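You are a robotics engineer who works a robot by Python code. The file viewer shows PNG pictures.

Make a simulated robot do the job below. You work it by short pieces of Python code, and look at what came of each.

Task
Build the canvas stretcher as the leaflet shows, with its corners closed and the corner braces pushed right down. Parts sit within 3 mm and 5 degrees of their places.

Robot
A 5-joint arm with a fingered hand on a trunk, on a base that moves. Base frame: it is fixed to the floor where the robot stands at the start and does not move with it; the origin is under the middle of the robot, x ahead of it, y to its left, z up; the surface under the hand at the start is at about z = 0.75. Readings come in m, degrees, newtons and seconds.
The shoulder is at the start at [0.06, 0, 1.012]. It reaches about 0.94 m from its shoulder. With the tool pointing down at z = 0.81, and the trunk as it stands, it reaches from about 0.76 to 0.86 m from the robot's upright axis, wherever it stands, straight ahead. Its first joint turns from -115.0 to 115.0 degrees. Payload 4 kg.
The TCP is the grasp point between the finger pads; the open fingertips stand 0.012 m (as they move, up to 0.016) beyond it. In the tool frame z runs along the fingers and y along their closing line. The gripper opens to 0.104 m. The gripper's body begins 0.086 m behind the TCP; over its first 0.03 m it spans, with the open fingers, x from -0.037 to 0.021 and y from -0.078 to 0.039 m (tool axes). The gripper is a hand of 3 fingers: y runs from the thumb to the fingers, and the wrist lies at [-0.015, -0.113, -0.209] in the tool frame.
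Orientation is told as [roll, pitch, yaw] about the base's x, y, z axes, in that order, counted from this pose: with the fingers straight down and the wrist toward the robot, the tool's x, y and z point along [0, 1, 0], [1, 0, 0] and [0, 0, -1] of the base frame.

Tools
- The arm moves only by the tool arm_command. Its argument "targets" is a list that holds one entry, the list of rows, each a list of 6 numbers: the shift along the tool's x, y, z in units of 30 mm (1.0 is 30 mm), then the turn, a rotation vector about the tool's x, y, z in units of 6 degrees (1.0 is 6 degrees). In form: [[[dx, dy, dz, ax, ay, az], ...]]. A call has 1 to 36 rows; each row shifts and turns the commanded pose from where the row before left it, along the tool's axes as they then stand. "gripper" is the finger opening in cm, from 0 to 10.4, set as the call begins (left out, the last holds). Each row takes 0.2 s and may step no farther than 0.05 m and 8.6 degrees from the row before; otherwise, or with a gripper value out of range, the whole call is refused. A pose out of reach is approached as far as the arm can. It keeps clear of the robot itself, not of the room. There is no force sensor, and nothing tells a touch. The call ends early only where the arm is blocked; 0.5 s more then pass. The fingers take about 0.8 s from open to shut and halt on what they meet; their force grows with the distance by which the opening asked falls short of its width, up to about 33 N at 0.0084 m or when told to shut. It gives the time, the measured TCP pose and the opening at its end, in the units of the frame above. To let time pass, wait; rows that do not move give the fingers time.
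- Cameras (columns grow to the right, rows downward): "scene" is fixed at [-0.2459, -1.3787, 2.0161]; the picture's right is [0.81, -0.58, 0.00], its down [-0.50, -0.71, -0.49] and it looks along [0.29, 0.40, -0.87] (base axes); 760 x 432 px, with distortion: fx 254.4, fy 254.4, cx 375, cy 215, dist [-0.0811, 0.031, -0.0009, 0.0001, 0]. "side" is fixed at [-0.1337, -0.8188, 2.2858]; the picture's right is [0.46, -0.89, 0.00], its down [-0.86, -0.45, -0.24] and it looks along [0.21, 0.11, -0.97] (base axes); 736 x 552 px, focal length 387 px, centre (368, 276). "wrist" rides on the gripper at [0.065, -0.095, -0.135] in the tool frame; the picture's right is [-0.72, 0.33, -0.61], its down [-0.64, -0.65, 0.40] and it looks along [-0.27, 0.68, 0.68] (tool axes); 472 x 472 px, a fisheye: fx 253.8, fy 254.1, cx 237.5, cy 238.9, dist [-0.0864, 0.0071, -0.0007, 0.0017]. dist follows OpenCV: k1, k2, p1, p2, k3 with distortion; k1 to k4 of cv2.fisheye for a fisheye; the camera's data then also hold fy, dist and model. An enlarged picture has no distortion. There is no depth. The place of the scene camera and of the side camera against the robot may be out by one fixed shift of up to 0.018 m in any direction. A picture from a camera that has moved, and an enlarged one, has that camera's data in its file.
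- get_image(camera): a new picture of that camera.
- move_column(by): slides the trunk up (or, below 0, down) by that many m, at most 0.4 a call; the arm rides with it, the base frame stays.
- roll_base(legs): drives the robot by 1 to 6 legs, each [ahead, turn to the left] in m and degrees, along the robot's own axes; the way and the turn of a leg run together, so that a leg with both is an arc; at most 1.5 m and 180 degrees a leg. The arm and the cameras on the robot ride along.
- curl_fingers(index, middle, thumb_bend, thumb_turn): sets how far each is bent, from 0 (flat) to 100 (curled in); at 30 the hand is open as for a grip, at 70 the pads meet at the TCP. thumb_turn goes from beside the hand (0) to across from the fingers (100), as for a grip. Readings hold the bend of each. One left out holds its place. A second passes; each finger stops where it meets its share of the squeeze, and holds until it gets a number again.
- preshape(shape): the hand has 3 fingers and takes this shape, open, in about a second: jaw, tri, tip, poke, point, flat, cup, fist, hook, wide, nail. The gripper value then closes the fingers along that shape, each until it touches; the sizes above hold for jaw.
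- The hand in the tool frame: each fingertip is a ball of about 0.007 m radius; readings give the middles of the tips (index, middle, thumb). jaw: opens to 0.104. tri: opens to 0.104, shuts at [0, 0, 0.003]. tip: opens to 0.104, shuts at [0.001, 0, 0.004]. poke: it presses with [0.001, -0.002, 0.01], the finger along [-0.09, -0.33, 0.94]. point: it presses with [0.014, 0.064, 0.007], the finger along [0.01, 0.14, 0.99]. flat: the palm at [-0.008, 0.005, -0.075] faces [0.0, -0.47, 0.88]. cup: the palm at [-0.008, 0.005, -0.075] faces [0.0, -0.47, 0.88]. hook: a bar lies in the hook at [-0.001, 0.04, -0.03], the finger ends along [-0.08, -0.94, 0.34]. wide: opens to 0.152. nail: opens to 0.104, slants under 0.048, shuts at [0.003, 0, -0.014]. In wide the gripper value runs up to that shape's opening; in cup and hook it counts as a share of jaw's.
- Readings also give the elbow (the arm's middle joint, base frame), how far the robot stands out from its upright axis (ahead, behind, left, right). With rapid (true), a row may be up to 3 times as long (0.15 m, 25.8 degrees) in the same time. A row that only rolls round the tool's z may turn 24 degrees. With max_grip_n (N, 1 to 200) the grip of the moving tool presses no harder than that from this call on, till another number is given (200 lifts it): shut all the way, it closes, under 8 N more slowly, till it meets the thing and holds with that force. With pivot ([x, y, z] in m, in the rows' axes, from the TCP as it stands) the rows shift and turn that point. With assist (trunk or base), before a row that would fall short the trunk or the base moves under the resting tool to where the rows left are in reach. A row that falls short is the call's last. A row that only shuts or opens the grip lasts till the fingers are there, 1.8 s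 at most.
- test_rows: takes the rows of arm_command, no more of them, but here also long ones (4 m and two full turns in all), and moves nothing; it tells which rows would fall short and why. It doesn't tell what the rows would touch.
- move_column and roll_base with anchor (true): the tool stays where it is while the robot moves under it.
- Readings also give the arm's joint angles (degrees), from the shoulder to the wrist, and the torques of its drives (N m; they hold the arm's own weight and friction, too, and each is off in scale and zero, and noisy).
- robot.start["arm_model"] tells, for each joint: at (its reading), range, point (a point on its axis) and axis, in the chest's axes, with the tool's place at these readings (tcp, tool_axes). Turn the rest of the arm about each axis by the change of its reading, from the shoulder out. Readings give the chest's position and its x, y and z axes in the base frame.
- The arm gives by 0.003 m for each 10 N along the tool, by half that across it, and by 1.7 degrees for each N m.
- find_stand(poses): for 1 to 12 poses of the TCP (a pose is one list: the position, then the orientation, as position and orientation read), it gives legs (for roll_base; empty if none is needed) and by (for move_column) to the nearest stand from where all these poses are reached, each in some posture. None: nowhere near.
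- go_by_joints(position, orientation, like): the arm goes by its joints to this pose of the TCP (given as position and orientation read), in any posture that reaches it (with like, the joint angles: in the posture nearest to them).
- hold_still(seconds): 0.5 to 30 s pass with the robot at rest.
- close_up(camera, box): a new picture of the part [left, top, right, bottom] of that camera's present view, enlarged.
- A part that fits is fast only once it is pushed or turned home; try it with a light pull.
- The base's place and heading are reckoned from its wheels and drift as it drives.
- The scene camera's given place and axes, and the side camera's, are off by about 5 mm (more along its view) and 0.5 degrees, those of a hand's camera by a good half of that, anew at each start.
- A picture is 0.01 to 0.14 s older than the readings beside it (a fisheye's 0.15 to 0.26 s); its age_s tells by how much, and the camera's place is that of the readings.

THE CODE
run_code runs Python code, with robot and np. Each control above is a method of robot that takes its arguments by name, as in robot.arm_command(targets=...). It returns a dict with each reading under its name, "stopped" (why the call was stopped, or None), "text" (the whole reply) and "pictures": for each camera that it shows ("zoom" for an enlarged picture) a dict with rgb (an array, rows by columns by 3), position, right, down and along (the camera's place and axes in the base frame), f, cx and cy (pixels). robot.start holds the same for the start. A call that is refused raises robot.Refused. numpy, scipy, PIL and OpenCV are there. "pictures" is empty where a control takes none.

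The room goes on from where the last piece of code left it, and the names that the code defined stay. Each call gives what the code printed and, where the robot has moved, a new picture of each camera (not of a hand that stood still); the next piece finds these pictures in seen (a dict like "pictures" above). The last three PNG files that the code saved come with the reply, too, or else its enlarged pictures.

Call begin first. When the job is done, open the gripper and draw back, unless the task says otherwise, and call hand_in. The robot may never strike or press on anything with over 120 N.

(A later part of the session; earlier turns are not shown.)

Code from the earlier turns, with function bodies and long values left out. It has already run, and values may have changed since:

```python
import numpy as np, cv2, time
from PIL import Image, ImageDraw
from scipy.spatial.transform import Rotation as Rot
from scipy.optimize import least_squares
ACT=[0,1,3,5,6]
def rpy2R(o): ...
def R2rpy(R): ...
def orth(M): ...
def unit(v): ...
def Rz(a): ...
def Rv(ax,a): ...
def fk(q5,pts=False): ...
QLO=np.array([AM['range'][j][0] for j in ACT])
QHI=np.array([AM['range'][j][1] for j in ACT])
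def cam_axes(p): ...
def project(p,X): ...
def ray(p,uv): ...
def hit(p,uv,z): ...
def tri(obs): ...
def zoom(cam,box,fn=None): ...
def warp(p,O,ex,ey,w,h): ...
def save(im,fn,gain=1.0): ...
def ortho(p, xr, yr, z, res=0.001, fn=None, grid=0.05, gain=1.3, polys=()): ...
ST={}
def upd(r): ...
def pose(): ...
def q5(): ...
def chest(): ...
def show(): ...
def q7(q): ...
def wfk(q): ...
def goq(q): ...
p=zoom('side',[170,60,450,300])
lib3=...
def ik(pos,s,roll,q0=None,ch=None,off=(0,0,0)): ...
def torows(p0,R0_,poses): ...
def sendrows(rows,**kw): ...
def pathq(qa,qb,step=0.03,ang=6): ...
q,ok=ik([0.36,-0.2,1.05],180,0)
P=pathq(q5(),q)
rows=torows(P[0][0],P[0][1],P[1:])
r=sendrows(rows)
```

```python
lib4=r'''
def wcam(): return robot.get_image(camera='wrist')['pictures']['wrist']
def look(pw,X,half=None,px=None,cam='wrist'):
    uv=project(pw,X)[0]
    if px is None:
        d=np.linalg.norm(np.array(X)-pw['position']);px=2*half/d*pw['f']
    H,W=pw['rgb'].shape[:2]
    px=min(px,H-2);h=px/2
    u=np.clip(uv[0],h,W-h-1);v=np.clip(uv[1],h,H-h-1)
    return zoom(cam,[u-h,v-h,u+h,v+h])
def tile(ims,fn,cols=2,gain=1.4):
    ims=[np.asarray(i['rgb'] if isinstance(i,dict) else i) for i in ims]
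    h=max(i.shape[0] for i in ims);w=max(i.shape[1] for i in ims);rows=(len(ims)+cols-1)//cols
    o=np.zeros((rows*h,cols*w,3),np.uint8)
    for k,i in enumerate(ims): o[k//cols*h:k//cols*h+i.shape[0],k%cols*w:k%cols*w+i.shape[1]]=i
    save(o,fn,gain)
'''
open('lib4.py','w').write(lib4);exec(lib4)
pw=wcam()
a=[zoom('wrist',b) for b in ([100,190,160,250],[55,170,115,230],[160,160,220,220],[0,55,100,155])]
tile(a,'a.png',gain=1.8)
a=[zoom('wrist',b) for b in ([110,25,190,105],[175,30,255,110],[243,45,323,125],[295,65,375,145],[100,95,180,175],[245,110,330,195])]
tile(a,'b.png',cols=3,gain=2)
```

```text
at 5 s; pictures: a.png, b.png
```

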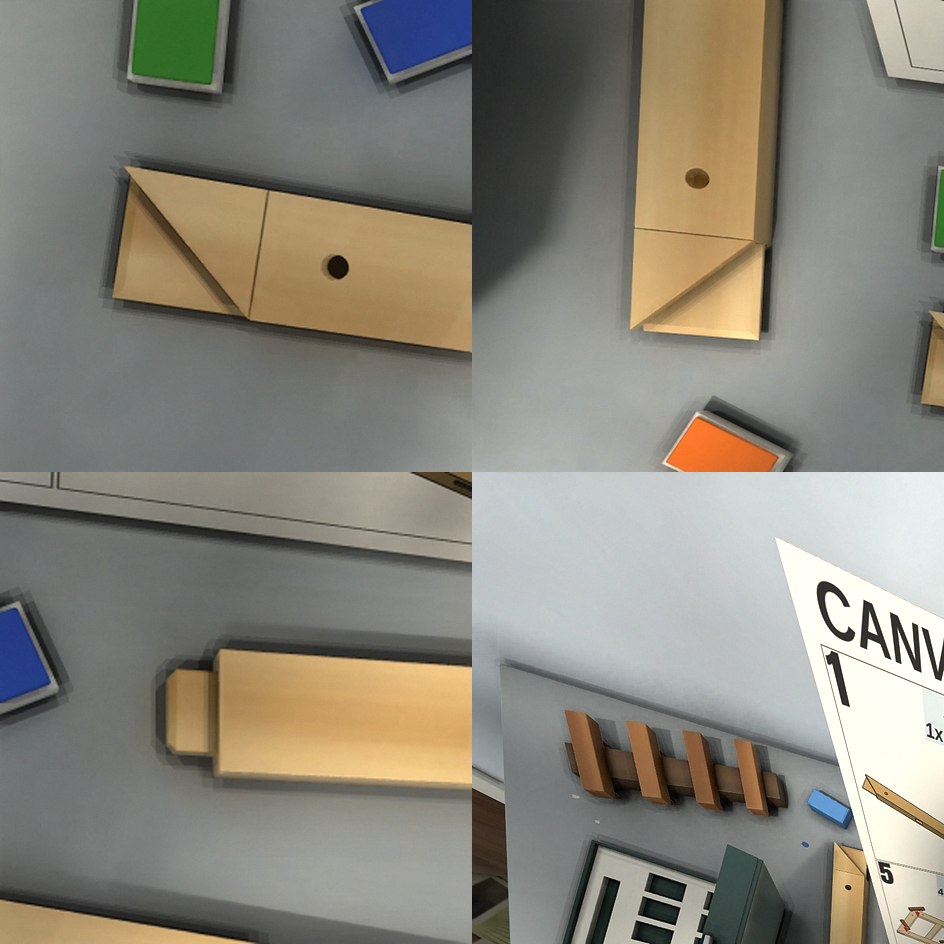

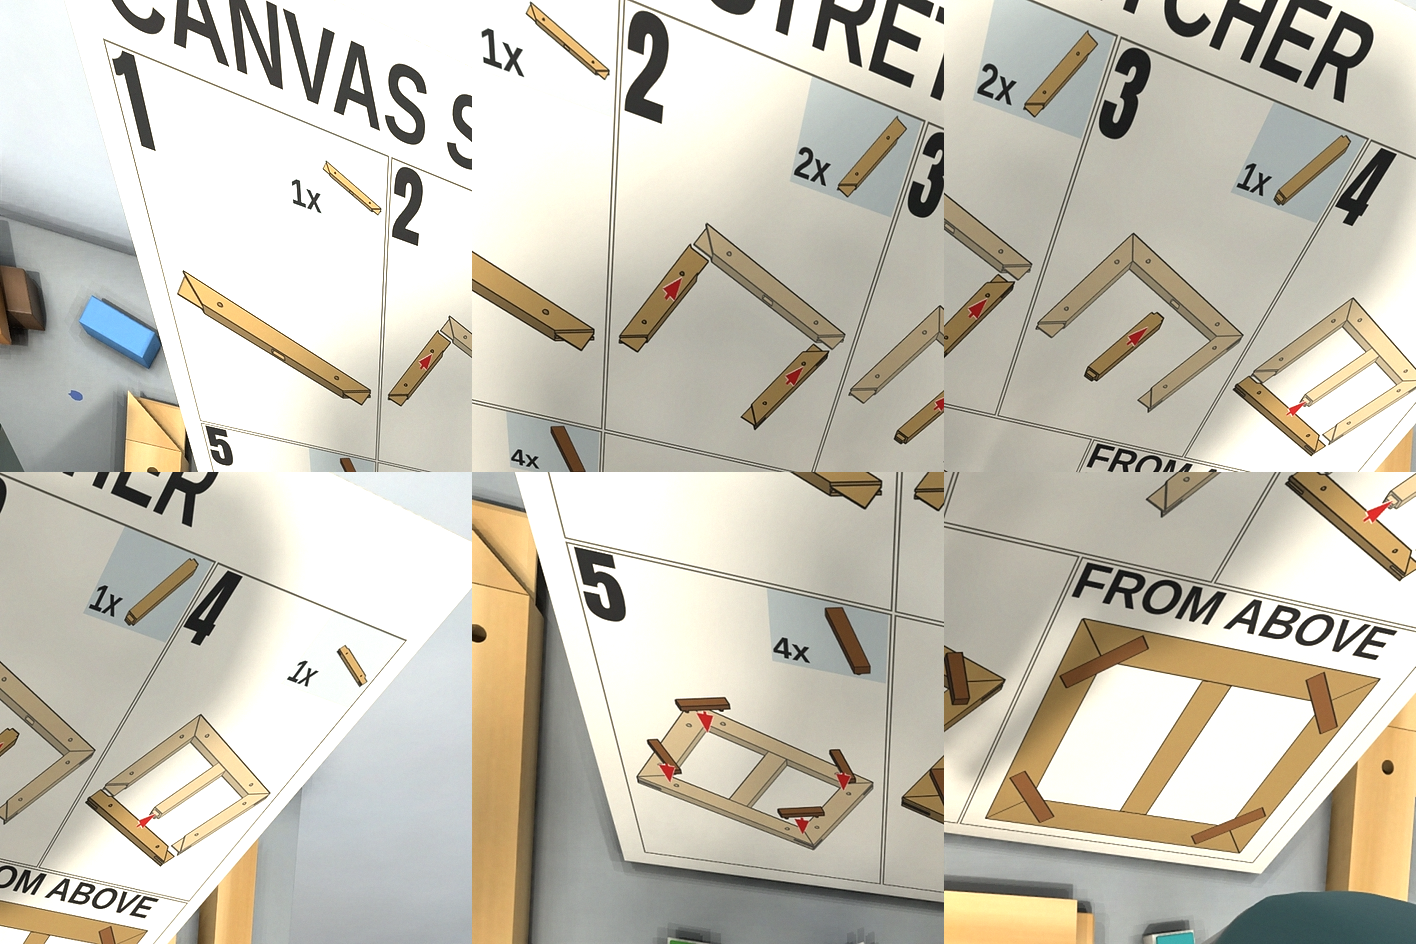

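```python
lib5=r'''
def tiles_for(pw,X,px=80,cam='wrist'):
    uv=project(pw,X);H,W=pw['rgb'].shape[:2]
    ok=(uv[:,0]>0)&(uv[:,0]<W-1)&(uv[:,1]>0)&(uv[:,1]<H-1)
    if pw.get('model')=='fisheye': ok&=np.hypot(uv[:,0]-pw['cx'],uv[:,1]-pw['cy'])<250
    st=px*0.8
    cells=sorted(set(map(tuple,np.floor(uv[ok]/st).astype(int))))
    T=[]
    for i,j in cells:
        u=np.clip((i+.5)*st,px/2,W-1-px/2);v=np.clip((j+.5)*st,px/2,H-1-px/2)
        try: T.append(zoom(cam,[u-px/2,v-px/2,u+px/2,v+px/2]))
        except robot.Refused as e: pass
    return T
def comp(T,O,ex,ey,w,h):
    u,v=np.meshgrid(np.arange(w),np.arange(h))
    X=np.array(O)+u.reshape(-1,1)*np.array(ex)+v.reshape(-1,1)*np.array(ey)
    out=np.zeros((h,w,3),np.uint8);best=np.zeros((h,w))
    for p in T:
        uv=project(p,X).astype(np.float32).reshape(h,w,2);H,W=p['rgb'].shape[:2]
        m=np.minimum(np.minimum(uv[...,0],W-1-uv[...,0]),np.minimum(uv[...,1],H-1-uv[...,1]))
        ok=m>2
        sc=np.where(ok,p['f']*(1+np.clip(m,0,250)/1000),0)
        s=sc>best
        if s.any():
            im=cv2.remap(p['rgb'],np.clip(uv[...,0],-1,W),np.clip(uv[...,1],-1,H),cv2.INTER_LINEAR);out[s]=im[s];best[s]=sc[s]
    return out
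def annotate(im,xr,yr,res,grid,gain=1.5,polys=(),fn=None):
    h,w=im.shape[:2]
    im=Image.fromarray(np.clip(im.astype(float)*gain,0,255).astype(np.uint8));d=ImageDraw.Draw(im,'RGBA')
    if grid:
        for x in np.arange(np.ceil(xr[0]/grid)*grid,xr[1],grid):
            v=(xr[1]-x)/res;d.line([0,v,w,v],fill=(0,255,255,45));d.text((2,v),'%.3f'%x,fill=(255,255,0))
        for y in np.arange(np.ceil(yr[0]/grid)*grid,yr[1],grid):
            u=(yr[1]-y)/res;d.line([u,0,u,h],fill=(0,255,255,45));d.text((u,2),'%.3f'%y,fill=(255,255,0))
    for P in polys:
        P=np.array(P);d.line([((yr[1]-a[1])/res,(xr[1]-a[0])/res) for a in P],fill=(255,0,0,220))
    if fn: im.save(fn)
    return im
def gridpts(xr,yr,z,st=0.005):
    x,y=np.meshgrid(np.arange(xr[0],xr[1]+st,st),np.arange(yr[0],yr[1]+st,st));return np.stack([x.ravel(),y.ravel(),np.full(x.size,z)],1)
def mosaic(T,xr,yr,z,res=0.0005,fn=None,grid=0.05,gain=1.5,polys=()):
    w=int((yr[1]-yr[0])/res);h=int((xr[1]-xr[0])/res)
    return annotate(comp(T,[xr[1],yr[1],z],[0,-res,0],[-res,0,0],w,h),xr,yr,res,grid,gain,polys,fn)
'''
open('lib5.py','w').write(lib5);exec(lib5)
t=time.time()
T=tiles_for(pw,gridpts([0.15,0.78],[-0.68,0.34],0.75),px=100);print(len(T),time.time()-t)
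mosaic(T,[0.13,0.8],[-0.7,0.36],0.75,res=0.0008,fn='a.png');print(time.time()-t)
```

```text
24 11.90346074104309
20.381002187728882
at 5 s; pictures: a.png
```

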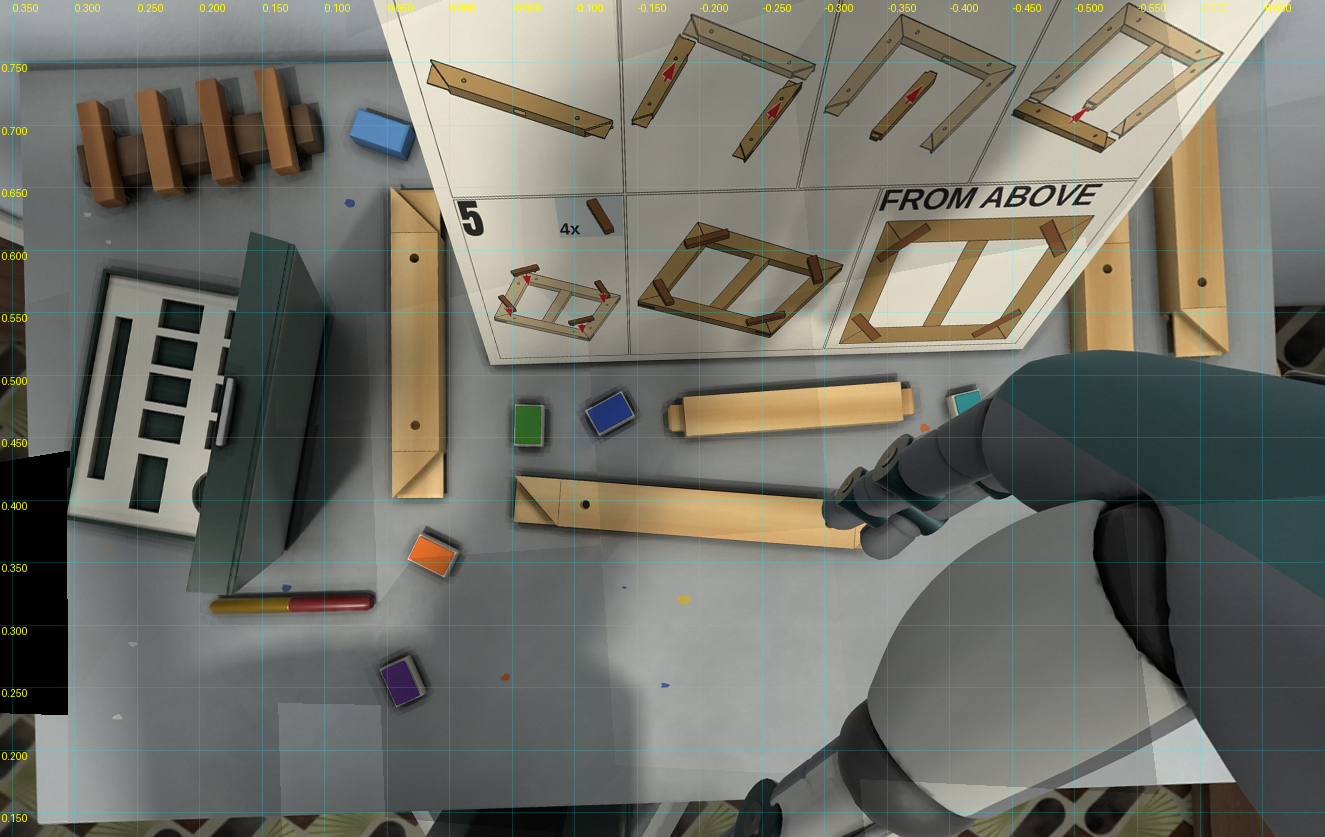

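```python
lib6=r'''
def chroma(im):
    f=cv2.GaussianBlur(im.astype(np.float32),(0,0),1.2)+6
    s=f.sum(2,keepdims=True);return f/s
def detect(pw,name,X=None,cam='wrist',T=None,dbg=None,search=None):
    L=LM[name];X=np.array(L['X'] if X is None else X,float);kind=L['kind']
    uv=project(pw,X)[0]
    if cam=='wrist':
        if not(8<uv[0]<464 and 8<uv[1]<464) or np.hypot(uv[0]-pw['cx'],uv[1]-pw['cy'])>240: return None
        if HANDMASK is not None and HANDMASK[int(uv[1]),int(uv[0])]: return None
    half=(0.02 if kind=='pan' else 0.007)+(search or 0.008)
    d=np.linalg.norm(X-pw['position'])
    try: p=look(pw,X,px=max(2.3*half/d*pw['f'],50),cam=cam)
    except robot.Refused: return None
    res=0.0002 if kind=='pan' else 0.0001
    n=int(2*half/res);O=X+[half,half,0]
    im=warp(p,O,[0,-res,0],[-res,0,0],n,n)
    c=chroma(im);col=np.array(L['col'],float);col/=col.sum()
    valid=im.sum(2)>0
    bg=np.median(c[valid].reshape(-1,3),0) if kind!='pan' else np.array([.33,.335,.335])
    dv=col-np.array([.33,.335,.335]);dn=np.linalg.norm(dv);dv/=dn
    a=(c-bg)@dv;e=np.linalg.norm((c-bg)-a[...,None]*dv,axis=2)
    a=np.where((e<0.55*np.abs(a)+0.012)&valid,a,0)
    yy,xx=np.mgrid[:n,:n];near=np.hypot(xx-n/2,yy-n/2)*res<(search or 0.008)
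    top=np.percentile(a[near],60 if kind=='pan' else 99.6)
    out=None
    if top>0.3*dn:
        m=(a>0.55*top).astype(np.uint8);m=cv2.morphologyEx(m,cv2.MORPH_OPEN,np.ones((3,3),np.uint8))
        k,lab,st,cen=cv2.connectedComponentsWithStats(m)
        if k>1:
            i=1+np.argmax([((lab==j)&near).sum() for j in range(1,k)])
            x0,y0,w,h,ar=st[i];area=ar*res*res*1e6
            good=x0>0 and y0>0 and x0+w<n and y0+h<n and valid[cv2.dilate((lab==i).astype(np.uint8),np.ones((7,7),np.uint8))>0].all()
            if 'area' in L: good=good and abs(area/L['area']-1)<(0.1 if kind=='pan' else 0.5)
            Xd=O+[-cen[i][1]*res,-cen[i][0]*res,0]
            if dbg is not None:
                im=im.copy();cs,_=cv2.findContours((lab==i).astype(np.uint8),cv2.RETR_LIST,cv2.CHAIN_APPROX_NONE);cv2.drawContours(im,cs,-1,(0,255,0) if good else (255,0,0),1)
            if good: out=dict(name=name,X=Xd,area=area,d=cam_axes(p)@unit(Xd-p['position']))
    if dbg is not None:
        im=cv2.resize(im,(200,200));cv2.putText(im,name,(3,14),0,0.5,(255,255,0));dbg.append(im)
    return out
'''
open('lib6.py','w').write(lib6);exec(lib6)
HANDMASK=None
LM={}
for n,x,y,c in [('green',.461,-.064,(50,110,40)),('blue',.470,-.129,(30,50,130)),('orange',.357,.013,(220,110,45)),('purple',.255,.037,(65,30,90)),('teal',.473,-.408,(40,130,135)),('brown',.418,-.40,(100,60,45)),('pink',.358,-.452,(205,115,165)),('yellow',.274,-.403,(220,190,35)),('red',.47,-.578,(170,35,40))]:
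    LM[n]=dict(X=np.array([x,y,0.76]),col=c,kind='pan')
for n,x,y,c in [('sy',.320,-.187,(175,155,75)),('sb1',.252,-.173,(75,90,150)),('sb2',.331,-.140,(75,90,150)),('sr',.259,-.045,(130,75,55)),('so1',.458,-.380,(175,115,85)),('so2',.46,-.452,(175,115,85)),('sb3',.330,.130,(55,70,125)),('sb4',.638,.080,(55,70,125))]:
    LM[n]=dict(X=np.array([x,y,0.75]),col=c,kind='spot')
dbg=[]
for n in LM:
    o=detect(pw,n,dbg=dbg);print(n,None if o is None else (o['X'],round(o['area'],1)))
tile(dbg,'a.png',cols=6)
```

```text
green (array([ 0.4589, -0.0644,  0.76  ]), np.float64(583.3))
blue (array([ 0.4684, -0.1283,  0.76  ]), np.float64(578.9))
orange (array([0.3567, 0.0115, 0.76  ]), np.float64(595.3))
purple (array([0.257, 0.036, 0.76 ]), np.float64(595.2))
teal (array([ 0.4777, -0.4077,  0.76  ]), np.float64(223.9))
brown None
pink None
yellow None
red None
sy (array([ 0.3206, -0.187 ,  0.75  ]), np.float64(55.1))
sb1 (array([ 0.2519, -0.1717,  0.75  ]), np.float64(17.6))
sb2 (array([ 0.3303, -0.1391,  0.75  ]), np.float64(4.0))
sr (array([ 0.2584, -0.0442,  0.75  ]), np.float64(29.8))
so1 (array([ 0.4579, -0.3794,  0.75  ]), np.float64(38.5))
so2 None
sb3 (array([0.3297, 0.1313, 0.75  ]), np.float64(32.3))
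sb4 (array([0.6378, 0.0804, 0.75  ]), np.float64(39.5))
at 5 s; pictures: a.png
```

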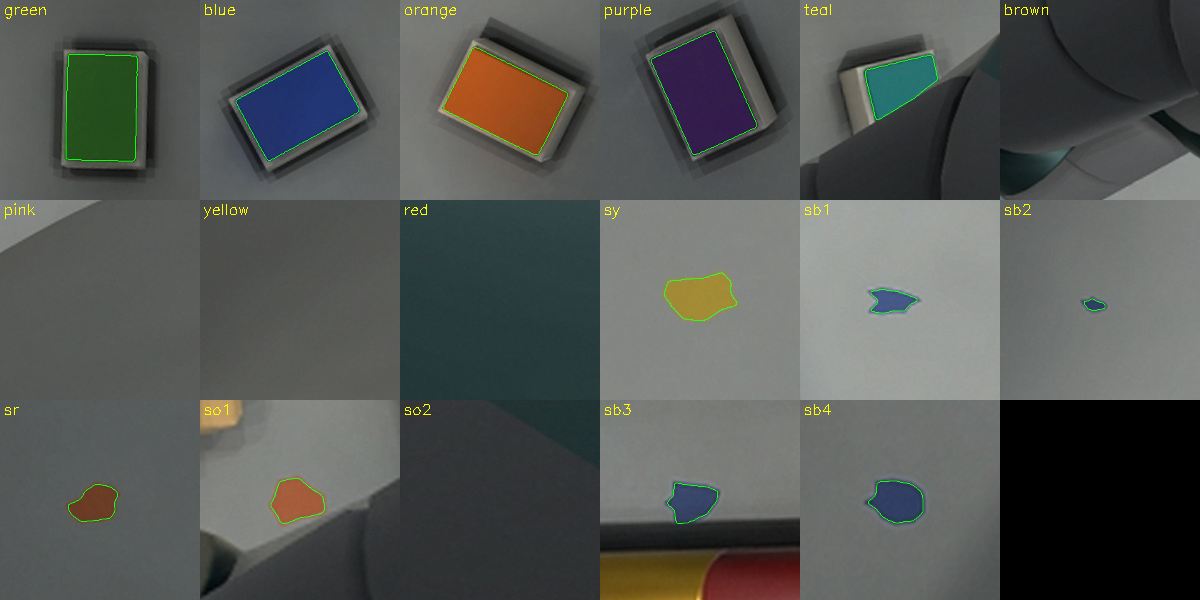

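```python
for n in LM:
    if LM[n]['kind']=='pan': LM[n]['area']=585
def movq(q,step=0.03,ang=6,**kw):
    P=pathq(q5(),np.array(q,float),step,ang)
    return sendrows(torows(P[0][0],P[0][1],P[1:]),**kw)
VIEWS=[]
def survey(names=None,dbg=None):
    robot.hold_still(seconds=0.5)
    r=robot.get_image(camera='wrist');pw=r['pictures']['wrist']
    obs=[o for o in (detect(pw,n,dbg=dbg) for n in (names or LM)) if o]
    V=dict(pw=pw,obs=obs,ST=dict(ST));VIEWS.append(V);return V
V=survey();print([o['name'] for o in V['obs']])
ims=[V['pw']]
for pos,s,ro in [([0.36,-0.2,0.95],180,60),([0.36,-0.28,0.97],180,120),([0.34,-0.35,0.93],160,0)]:
    q,ok=ik(pos,s,ro);assert ok,q
    r=movq(q);show();print(' target',pos,R2rpy(wfk(q)[1]))
    if r['stopped']:break
    V=survey();print([o['name'] for o in V['obs']]);ims.append(V['pw'])
tile(ims,'a.png')
```

```text
['green', 'blue', 'orange', 'purple', 'sy', 'sb1', 'sb2', 'sr', 'so1', 'sb3', 'sb4']
t 7.9 pos [0.3616, -0.2024, 0.9514] ori [-0.3, 37.0, -100.1] grip 0.1039 q [ 39.8  19.3 129.   31.9  60.1] base [0.001, -0.0042, -0.2] chest [-0.0009, -0.0004, 1.1596]
 target [0.36, -0.2, 0.95] [ -0.0044  36.996  -99.6142]
['green', 'blue', 'orange', 'purple', 'teal', 'brown', 'pink', 'yellow', 'red', 'sy', 'sb1', 'sb2', 'so1', 'so2', 'sb3']
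t 11.2 pos [0.3609, -0.2781, 0.9699] ori [0.1, 37.0, -165.7] grip 0.1039 q [ 45.8  18.1 126.2  35.7 120. ] base [0.001, -0.0042, -0.2] chest [-0.0009, -0.0004, 1.1596]
 target [0.36, -0.28, 0.97] [   0.0065   36.9995 -166.1006]
['green', 'orange', 'teal', 'brown', 'pink', 'yellow', 'red', 'sy', 'so1', 'so2', 'sb3']
t 16.3 pos [0.3402, -0.3507, 0.9314] ori [0.1, 17.0, -53.2] grip 0.1039 q [ 53.2  26.5 121.9  11.6  -0.1] base [0.001, -0.0042, -0.2] chest [-0.001, -0.0003, 1.1596]
 target [0.34, -0.35, 0.93] [ -0.005   16.9937 -53.1414]
['blue', 'teal', 'brown', 'pink', 'yellow', 'red', 'sy', 'sb1', 'sb2', 'so1', 'so2']
at 17 s; pictures: scene, wrist, side, a.png
```

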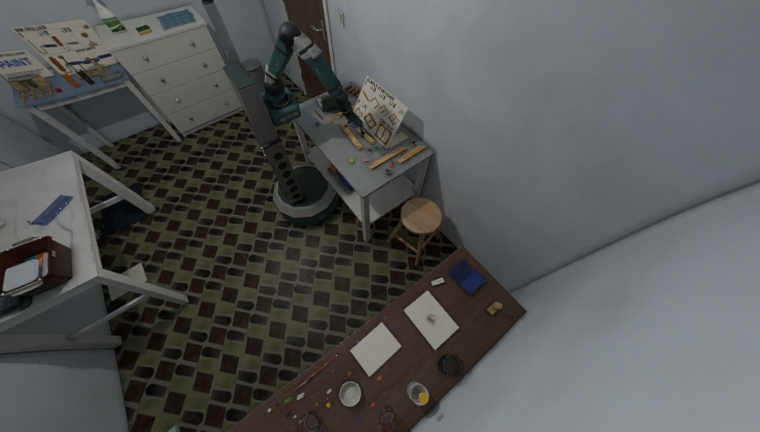

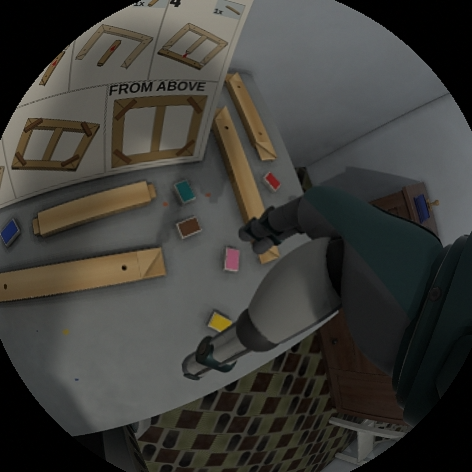

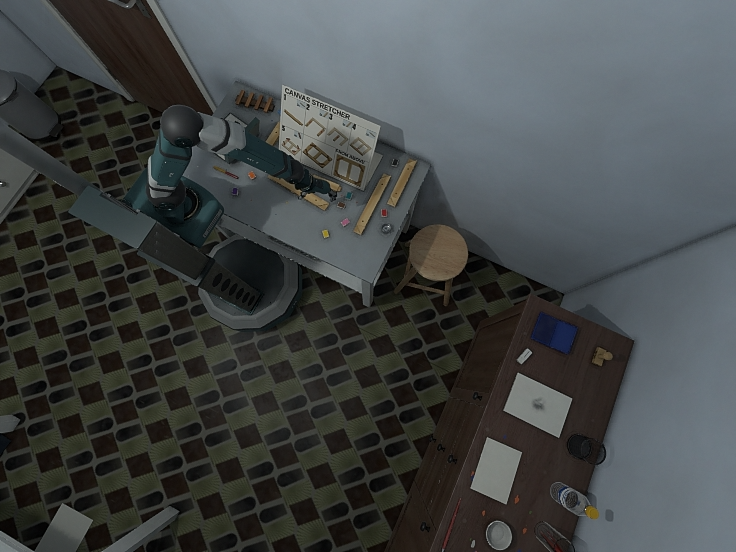

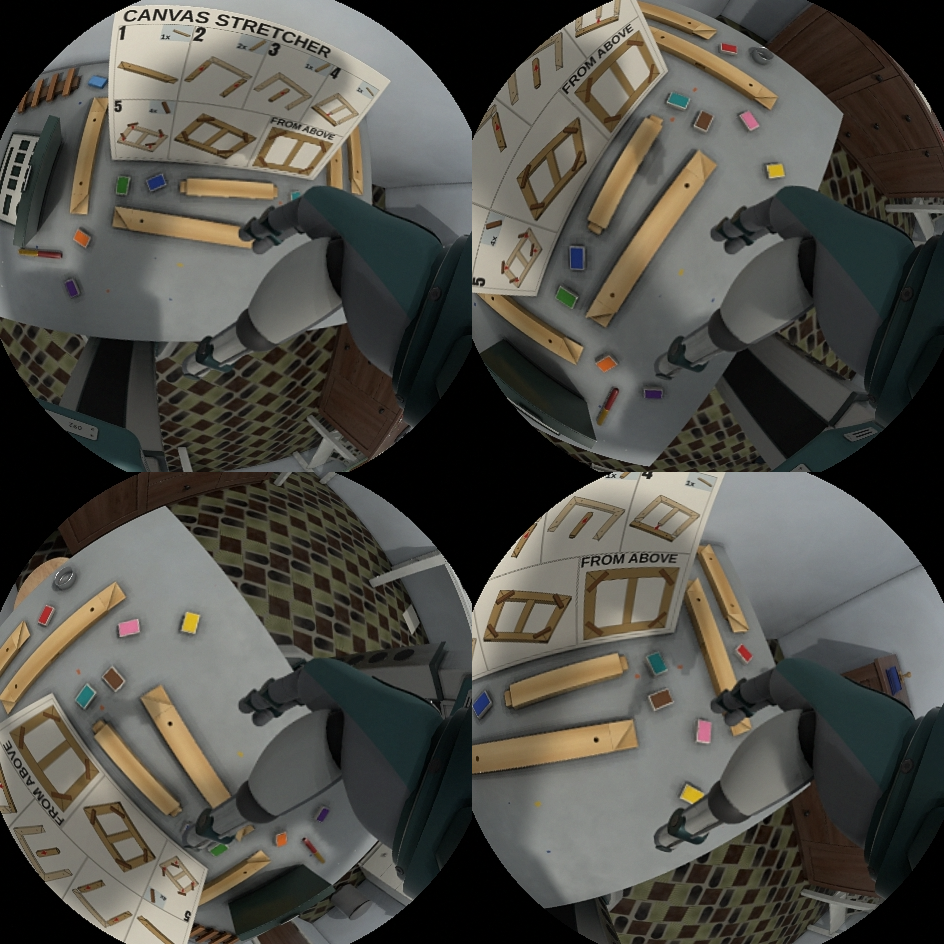

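```python
ims=[]
for pos,s,ro in [([0.40,-0.55,0.95],170,-30),([0.34,-0.40,0.93],180,-80),([0.36,-0.2,0.97],180,-120),([0.38,-0.08,1.0],160,-20)]:
    q,ok=ik(pos,s,ro);assert ok,q
    r=movq(q);show();print(' target',pos,R2rpy(wfk(q)[1]))
    if r['stopped']:break
    V=survey();print([o['name'] for o in V['obs']]);ims.append(V['pw'])
tile(ims,'a.png')
```

```text
t 19.3 pos [0.4026, -0.5507, 0.9523] ori [-5.7, 28.0, -31.0] grip 0.1038 q [ 57.8  57.8  57.7  54.3 -29.8] base [0.001, -0.0042, -0.2] chest [-0.0011, -0.0004, 1.1596]
 target [0.4, -0.55, 0.95] [ -5.6533  28.1963 -30.832 ]
['teal', 'brown', 'pink', 'yellow', 'red', 'so1', 'so2']
t 22.2 pos [0.3393, -0.3975, 0.9309] ori [-0.1, 36.9, 29.1] grip 0.1038 q [ 51.1  38.4  99.2  42.3 -80.2] base [0.001, -0.0042, -0.2] chest [-0.0009, -0.0004, 1.1596]
 target [0.34, -0.4, 0.93] [ 0.0013 37.0084 28.9035]
['green', 'blue', 'orange', 'pink', 'yellow', 'sy', 'sb1', 'sb2', 'sr', 'so1', 'so2']
t 25.3 pos [0.3617, -0.1989, 0.9702] ori [0.0, 37.0, 92.5] grip 0.1038 q [  27.4   15.3  130.8   33.9 -119.9] base [0.001, -0.0042, -0.2] chest [-0.001, -0.0004, 1.1596]
 target [0.36, -0.2, 0.97] [ 0.0008 37.0048 92.5137]
['teal', 'brown', 'pink', 'yellow', 'sy', 'sb1', 'sr', 'so1', 'so2', 'sb3']
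t 29.1 pos [0.3815, -0.0815, 1.0022] ori [-6.9, 18.2, 2.2] grip 0.1038 q [ 14.5   1.7 141.7  16.9 -20. ] base [0.001, -0.0042, -0.2] chest [-0.0008, -0.0003, 1.1596]
 target [0.38, -0.08, 1.0] [-7.0726 17.9948  2.4055]
['green', 'blue', 'orange', 'purple', 'brown', 'pink', 'yellow', 'red', 'sy', 'sb1', 'sb2', 'sr', 'so2', 'sb3']
at 30 s; pictures: scene, wrist, side, a.png
```

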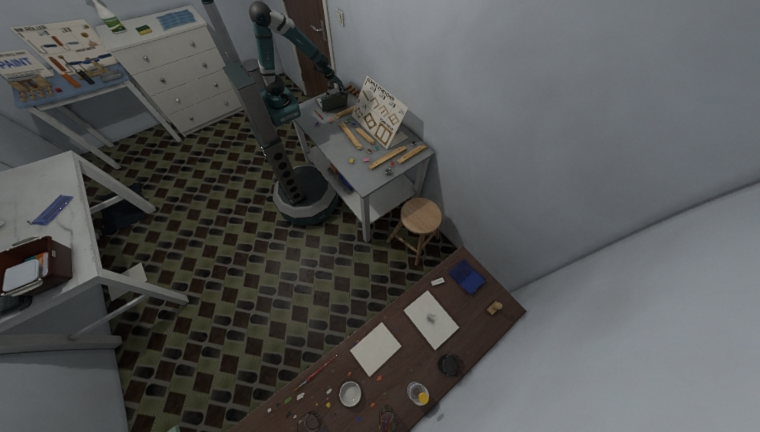

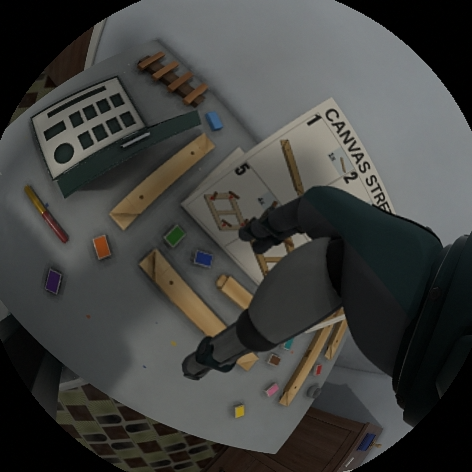

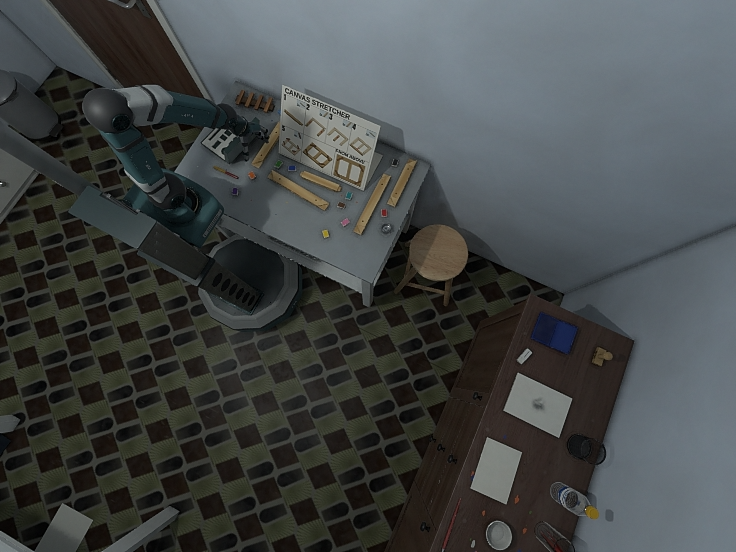

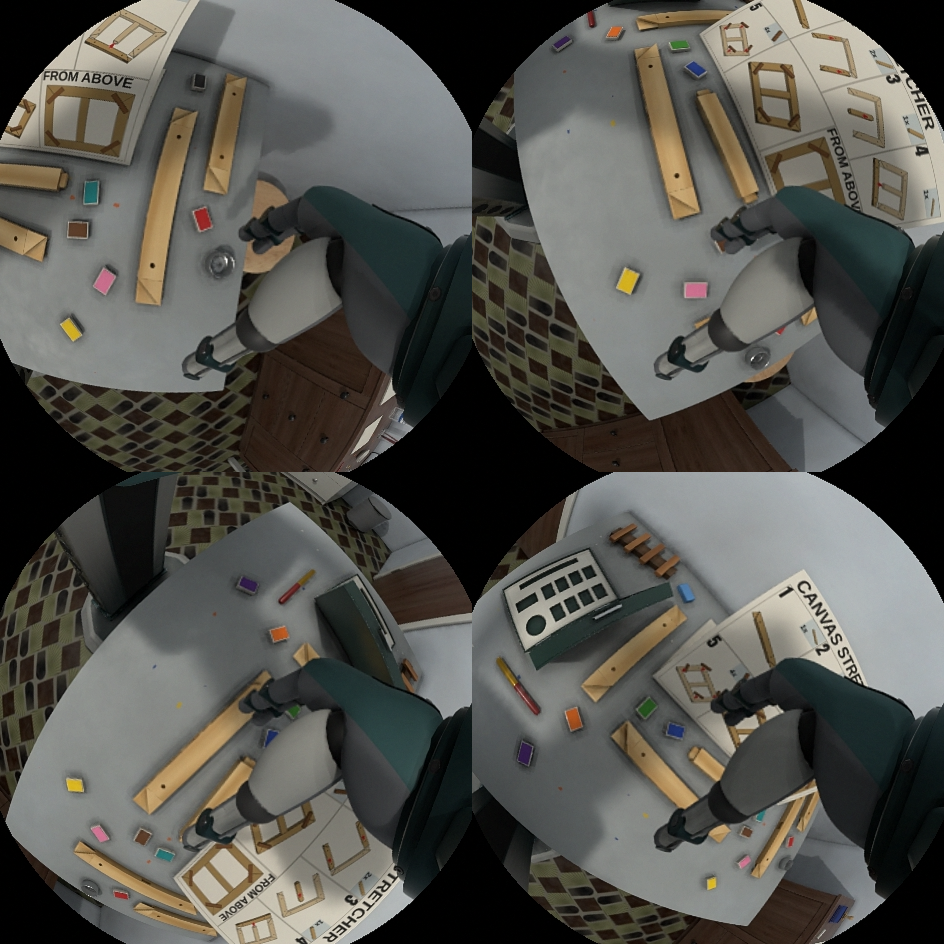

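```python
for V in VIEWS:
    p=np.array(V['ST']['position']);R=rpy2R(V['ST']['orientation']);pw=V['pw']
    print(R.T@(pw['position']-p),(R.T@cam_axes(pw).T).T.ravel())
def BA(VIEWS,verbose=True):
    names=[n for n in LM if sum(any(o['name']==n for o in V['obs']) for V in VIEWS)>=2]
    nv=len(VIEWS)
    def unpack(x):
        return x[:3],x[3:6],x[6:8],x[8:8+2*len(names)].reshape(-1,2),x[8+2*len(names):].reshape(nv,6)
    def f(x,det=False):
        dt,dr,zz,XY,dv=unpack(x);res=[];D=[]
        for k,V in enumerate(VIEWS):
            pw=V['pw'];A=orth(cam_axes(pw).T)
            c=pw['position']+A@dt+dv[k,:3];A2=Rot.from_rotvec(dv[k,3:]).as_matrix()@A@Rot.from_rotvec(dr).as_matrix()
            for o in V['obs']:
                if o['name'] not in names: continue
                i=names.index(o['name']);X=np.r_[XY[i],zz[0] if LM[o['name']]['kind']=='spot' else zz[1]]
                e=unit(A2.T@(X-c))-unit(o['d']);res+=list(e/0.0005);D.append((k,o['name'],np.linalg.norm(e)*np.linalg.norm(X-c)*1000))
            res+=list(dv[k,:3]/0.0006)+list(dv[k,3:]/np.radians(0.1))
        res+=list(dt/0.004)+list(dr/np.radians(0.5))
        return D if det else np.array(res)
    x0=np.r_[np.zeros(6),0.75,0.76,np.array([LM[n]['X'][:2] for n in names]).ravel(),np.zeros(6*nv)]
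    o=least_squares(f,x0,loss='soft_l1',x_scale=0.001)
    dt,dr,zz,XY,dv=unpack(o.x)
    cov=np.linalg.inv(o.jac.T@o.jac);sd=np.sqrt(np.diag(cov))
    D=f(o.x,True)
    if verbose:
        print('dt',dt*1000,sd[:3]*1000,'dr',np.degrees(dr),np.degrees(sd[3:6]),'z',zz,sd[6:8]*1000)
        print(np.c_[dv[:,:3]*1000,np.degrees(dv[:,3:])])
        print('median mm',np.median([d[2] for d in D]),[(k,n,round(e,2)) for k,n,e in D if e>0.35])
    return dt,dr,zz,dict(zip(names,XY)),dv
dt,dr,zz,XY,dv=BA(VIEWS);print(XY)
```

```text
[ 0.0648 -0.0955 -0.1361] [-0.7184  0.3287 -0.613  -0.6415 -0.6538  0.4013 -0.2688  0.6816  0.6805]
[ 0.0655 -0.0969 -0.1348] [-0.7187  0.3298 -0.612  -0.6425 -0.6517  0.4033 -0.2659  0.683   0.6804]
[ 0.0646 -0.0966 -0.1344] [-0.7195  0.3258 -0.6133 -0.64   -0.6542  0.4033 -0.2698  0.6825  0.6791]
[ 0.0672 -0.0929 -0.1367] [-0.7186  0.325  -0.6148 -0.6405 -0.6535  0.4032 -0.2707  0.6837  0.6778]
[ 0.0647 -0.0957 -0.1345] [-0.7209  0.3235 -0.613  -0.6382 -0.6547  0.4051 -0.2702  0.6832  0.6784]
[ 0.0626 -0.0944 -0.1366] [-0.7208  0.3269 -0.6112 -0.6393 -0.6544  0.4038 -0.268   0.6818  0.6808]
[ 0.064  -0.0943 -0.1334] [-0.7215  0.3233 -0.6124 -0.6383 -0.6536  0.4067 -0.2687  0.6843  0.6779]
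[ 0.0661 -0.0923 -0.1341] [-0.7172  0.3304 -0.6134 -0.6436 -0.6517  0.4015 -0.2671  0.6827  0.68  ]
dt [-0.7924 -3.0272  0.97  ] [0.8    0.402  1.8654] dr [-0.0189  0.1908  0.1101] [0.0728 0.0563 0.1202] z [0.7495 0.7619] [2.1952 2.1897]
[[ 0.1139  0.2392 -0.6388  0.0309 -0.0591 -0.0368]
 [-0.2663 -0.2386 -0.5178 -0.0559 -0.0029 -0.0208]
 [ 0.3943  0.0567 -0.2182 -0.0513 -0.027   0.0177]
 [-0.3484 -0.1161 -0.2968  0.0221  0.0817  0.0463]
 [ 0.2568 -0.1103  0.1865 -0.0161 -0.0441  0.0204]
 [-0.1733  0.3665  0.0712 -0.0717 -0.052  -0.0158]
 [ 0.0251 -0.1611  0.8637 -0.0949  0.0058  0.0252]
 [ 0.0086  0.0084  1.5355 -0.0262 -0.0236 -0.0605]]
median mm 0.07132783091732252 [(3, 'yellow', np.float64(1.15)), (5, 'pink', np.float64(0.4)), (5, 'so1', np.float64(7.2)), (5, 'so2', np.float64(3.17))]
{'green': array([ 0.466, -0.068]), 'blue': array([ 0.4751, -0.1315]), 'orange': array([0.3649, 0.0071]), 'purple': array([0.2666, 0.0314]), 'teal': array([ 0.475, -0.413]), 'brown': array([ 0.4215, -0.4053]), 'pink': array([ 0.3608, -0.4574]), 'yellow': array([ 0.2777, -0.4087]), 'red': array([ 0.474 , -0.5836]), 'sy': array([ 0.3278, -0.1894]), 'sb1': array([ 0.2596, -0.1738]), 'sb2': array([ 0.3378, -0.1418]), 'sr': array([ 0.2669, -0.0472]), 'so1': array([ 0.464 , -0.3829]), 'so2': array([ 0.4671, -0.4547]), 'sb3': array([0.3385, 0.1265])}
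at 30 s; pictures: none, as the robot has not moved
```

```python
VIEWS[5]['obs']=[o for o in VIEWS[5]['obs'] if o['name'] not in('so1','so2','pink')]
VIEWS[3]['obs']=[o for o in VIEWS[3]['obs'] if o['name'] not in('yellow',)]
def BA(VIEWS,sp=0.0006,sr=0.1,sf=0.01,zfix=None):
    names=[n for n in LM if sum(any(o['name']==n for o in V['obs']) for V in VIEWS)>=2]
    nv=len(VIEWS)
    def unpack(x):
        return x[:3],x[3:6],x[6:8],x[8],x[9:9+2*len(names)].reshape(-1,2),x[9+2*len(names):].reshape(nv,6)
    def f(x,det=False):
        dt,dr,zz,fs,XY,dv=unpack(x);res=[];D=[]
        for k,V in enumerate(VIEWS):
            pw=V['pw'];A=orth(cam_axes(pw).T)
            c=pw['position']+A@dt+dv[k,:3];A2=Rot.from_rotvec(dv[k,3:]).as_matrix()@A@Rot.from_rotvec(dr).as_matrix()
            for o in V['obs']:
                if o['name'] not in names: continue
                i=names.index(o['name']);X=np.r_[XY[i],zz[0] if LM[o['name']]['kind']=='spot' else zz[1]]
                e=unit(A2.T@(X-c))-unit(o['d']*[1,1,1+fs]);res+=list(e/0.0003);D.append((k,o['name'],np.linalg.norm(e)*np.linalg.norm(X-c)*1000))
            res+=list(dv[k,:3]/sp)+list(dv[k,3:]/np.radians(sr))
        res+=list(dt/0.004)+list(dr/np.radians(0.5))+[fs/sf]
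        if zfix: res+=[(zz[0]-zfix)/1e-4]
        return D if det else np.array(res)
    x0=np.r_[np.zeros(6),0.75,0.76,0,np.array([LM[n]['X'][:2] for n in names]).ravel(),np.zeros(6*nv)]
    o=least_squares(f,x0,loss='soft_l1',x_scale=0.001)
    dt,dr,zz,fs,XY,dv=unpack(o.x)
    cov=np.linalg.inv(o.jac.T@o.jac);sd=np.sqrt(np.diag(cov))
    D=f(o.x,True)
    print('dt',dt*1000,sd[:3]*1000,'dr',np.degrees(dr),np.degrees(sd[3:6]),'z',zz,sd[6:8]*1000,'fs',fs,sd[8])
    print(np.c_[dv[:,:3]*1000,np.degrees(dv[:,3:])])
    print('median mm',np.median([d[2] for d in D]),[(k,n,round(float(e),2)) for k,n,e in D if e>0.3])
    return dt,dr,zz,dict(zip(names,XY)),dv
dt,dr,zz,XY,dv=BA(VIEWS)
for V in VIEWS:
    c=np.array(V['ST']['chest position']);p,R=fk(np.array(V['ST']['joint angles'])[ACT]);p=p+c;pw=V['pw']
    print(R.T@(pw['position']-p),(R.T@cam_axes(pw).T).T.ravel(), (np.array(V['ST']['position'])-p)*1000)
```

```text
dt [-0.4566 -2.7226  0.8202] [0.7592 0.3501 1.7909] dr [0.0148 0.1608 0.1465] [0.0645 0.0541 0.1108] z [0.7504 0.7627] [2.0354 2.0283] fs -0.00018593796826939476 0.0015346129061644387
[[ 0.0905  0.2613 -0.7841  0.0144 -0.0515 -0.0261]
 [-0.1614 -0.3379 -0.4524 -0.0405  0.0126 -0.0095]
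 [ 0.5109  0.0927 -0.0371 -0.0357 -0.0139  0.0237]
 [-0.5148 -0.1373 -0.2564  0.0289  0.0345  0.0496]
 [ 0.28    0.0102  0.5085  0.0081 -0.0231  0.0129]
 [-0.1932  0.151  -0.4246  0.0032 -0.0216 -0.0427]
 [-0.0579 -0.0336  0.953  -0.1234 -0.0169  0.0329]
 [ 0.0561 -0.0259  1.5912 -0.0707 -0.0407 -0.0701]]
median mm 0.03357637594681601 [(2, 'green', 0.33)]
[ 0.0659 -0.0953 -0.1384] [-0.7184  0.3277 -0.6136 -0.6415 -0.653   0.4024 -0.2687  0.6828  0.6793] [ 2.1448 -0.1898  1.6705]
[ 0.0672 -0.0975 -0.1358] [-0.7186  0.3281 -0.6131 -0.6422 -0.6516  0.4039 -0.2671  0.6839  0.679 ] [ 1.3878 -0.6663  1.2181]
[ 0.0649 -0.0973 -0.1351] [-0.7194  0.3268 -0.6128 -0.6406 -0.6533  0.4037 -0.2685  0.6829  0.6793] [ 0.2302 -0.5319  0.8064]
[ 0.0673 -0.0936 -0.1371] [-0.7207  0.3241 -0.6128 -0.6385 -0.6544  0.405  -0.2697  0.6833  0.6785] [-0.2154  0.8146  0.4304]
[ 0.0657 -0.0942 -0.1363] [-0.7203  0.3243 -0.6133 -0.6393 -0.6537  0.4051 -0.2695  0.6837  0.6782] [ 2.56   -0.0643  0.7335]
[ 0.064  -0.0944 -0.1373] [-0.7202  0.3268 -0.612  -0.6402 -0.6531  0.4045 -0.2675  0.6831  0.6797] [-0.0541  1.6665  0.5491]
[ 0.0624 -0.095  -0.1353] [-0.7215  0.3233 -0.6124 -0.6383 -0.6535  0.4068 -0.2687  0.6843  0.6778] [1.6355 0.5891 1.9137]
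[ 0.0657 -0.0926 -0.1355] [-0.7182  0.3293 -0.6129 -0.6428 -0.6514  0.4033 -0.2664  0.6835  0.6795] [ 0.277  -0.0158  1.3703]
at 30 s; pictures: none, as the robot has not moved
```

```python
dt,dr,zz,XY,dv=BA(VIEWS,sf=1e-5,zfix=0.75)
for n in XY:
    LM[n]['X']=np.r_[XY[n],zz[0] if LM[n]['kind']=='spot' else zz[1]]
    LM[n]['area']=float(np.median([o['area'] for V in VIEWS for o in V['obs'] if o['name']==n]))
print({n:round(LM[n].get('area',0),1) for n in LM})
DT,DR=dt.copy(),Rot.from_rotvec(dr).as_matrix()
def setcam(p,c,A):
    q=dict(p);q['position']=np.array(c);q['right'],q['down'],q['along']=A.T;return q
for k,V in enumerate(VIEWS):
    pw=V['pw'];A=orth(cam_axes(pw).T)
    V['cw']=setcam(pw,pw['position']+A@DT+dv[k,:3],Rot.from_rotvec(dv[k,3:]).as_matrix()@A@DR)
# nominal camera in tool
cs=[];As=[]
for V in VIEWS:
    p=np.array(V['ST']['position']);R=rpy2R(V['ST']['orientation']);cs.append(R.T@(V['pw']['position']-p));As.append(R.T@cam_axes(V['pw']).T)
CN,AN=np.mean(cs,0),orth(np.mean(As,0));print(CN,AN.T)
r=robot.get_image(camera='wrist');print(r['text'],r.keys())
def big(V,fn):
    im=cv2.resize(V['pw']['rgb'],None,fx=2.5,fy=2.5,interpolation=cv2.INTER_CUBIC);save(im,fn,1.7)
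big(VIEWS[0],'a.png');big(VIEWS[7],'b.png');big(VIEWS[6],'c.png')
```

```text
dt [-0.5913 -2.7458  1.0422] [0.3469 0.3321 0.7167] dr [0.0121 0.1644 0.1495] [0.0632 0.048  0.1084] z [0.75   0.7624] [0.0999 0.1498] fs -7.736248966249286e-09 9.999797261538552e-06
[[ 0.1095  0.2456 -0.7652  0.0143 -0.0539 -0.0265]
 [-0.158  -0.3669 -0.4556 -0.0416  0.0115 -0.0097]
 [ 0.505   0.0815 -0.0377 -0.0374 -0.0131  0.0229]
 [-0.5618 -0.1045 -0.2877  0.0287  0.0353  0.0509]
 [ 0.2766 -0.0019  0.4966  0.0074 -0.0217  0.0136]
 [-0.1708  0.1344 -0.4283  0.0027 -0.0227 -0.0434]
 [-0.0437 -0.0232  0.9516 -0.1231 -0.0175  0.0328]
 [ 0.0255  0.0018  1.5727 -0.0718 -0.0373 -0.0712]]
median mm 0.035702345930357045 [(2, 'green', 0.33)]
{'green': 583.1, 'blue': 589.8, 'orange': 595.1, 'purple': 591.2, 'teal': 589.1, 'brown': 589.8, 'pink': 609.0, 'yellow': 601.5, 'red': 604.2, 'sy': 55.0, 'sb1': 17.7, 'sb2': 4.2, 'sr': 29.5, 'so1': 39.8, 'so2': 42.4, 'sb3': 32.3, 'sb4': 0}
[ 0.0649 -0.0948 -0.1351] [[-0.7195  0.3267 -0.6129]
 [-0.6405 -0.6534  0.4035]
 [-0.2687  0.6829  0.6794]]
taken dict_keys(['stopped', 'text', 'taken', 'pictures'])
at 30 s; pictures: a.png, b.png, c.png
```

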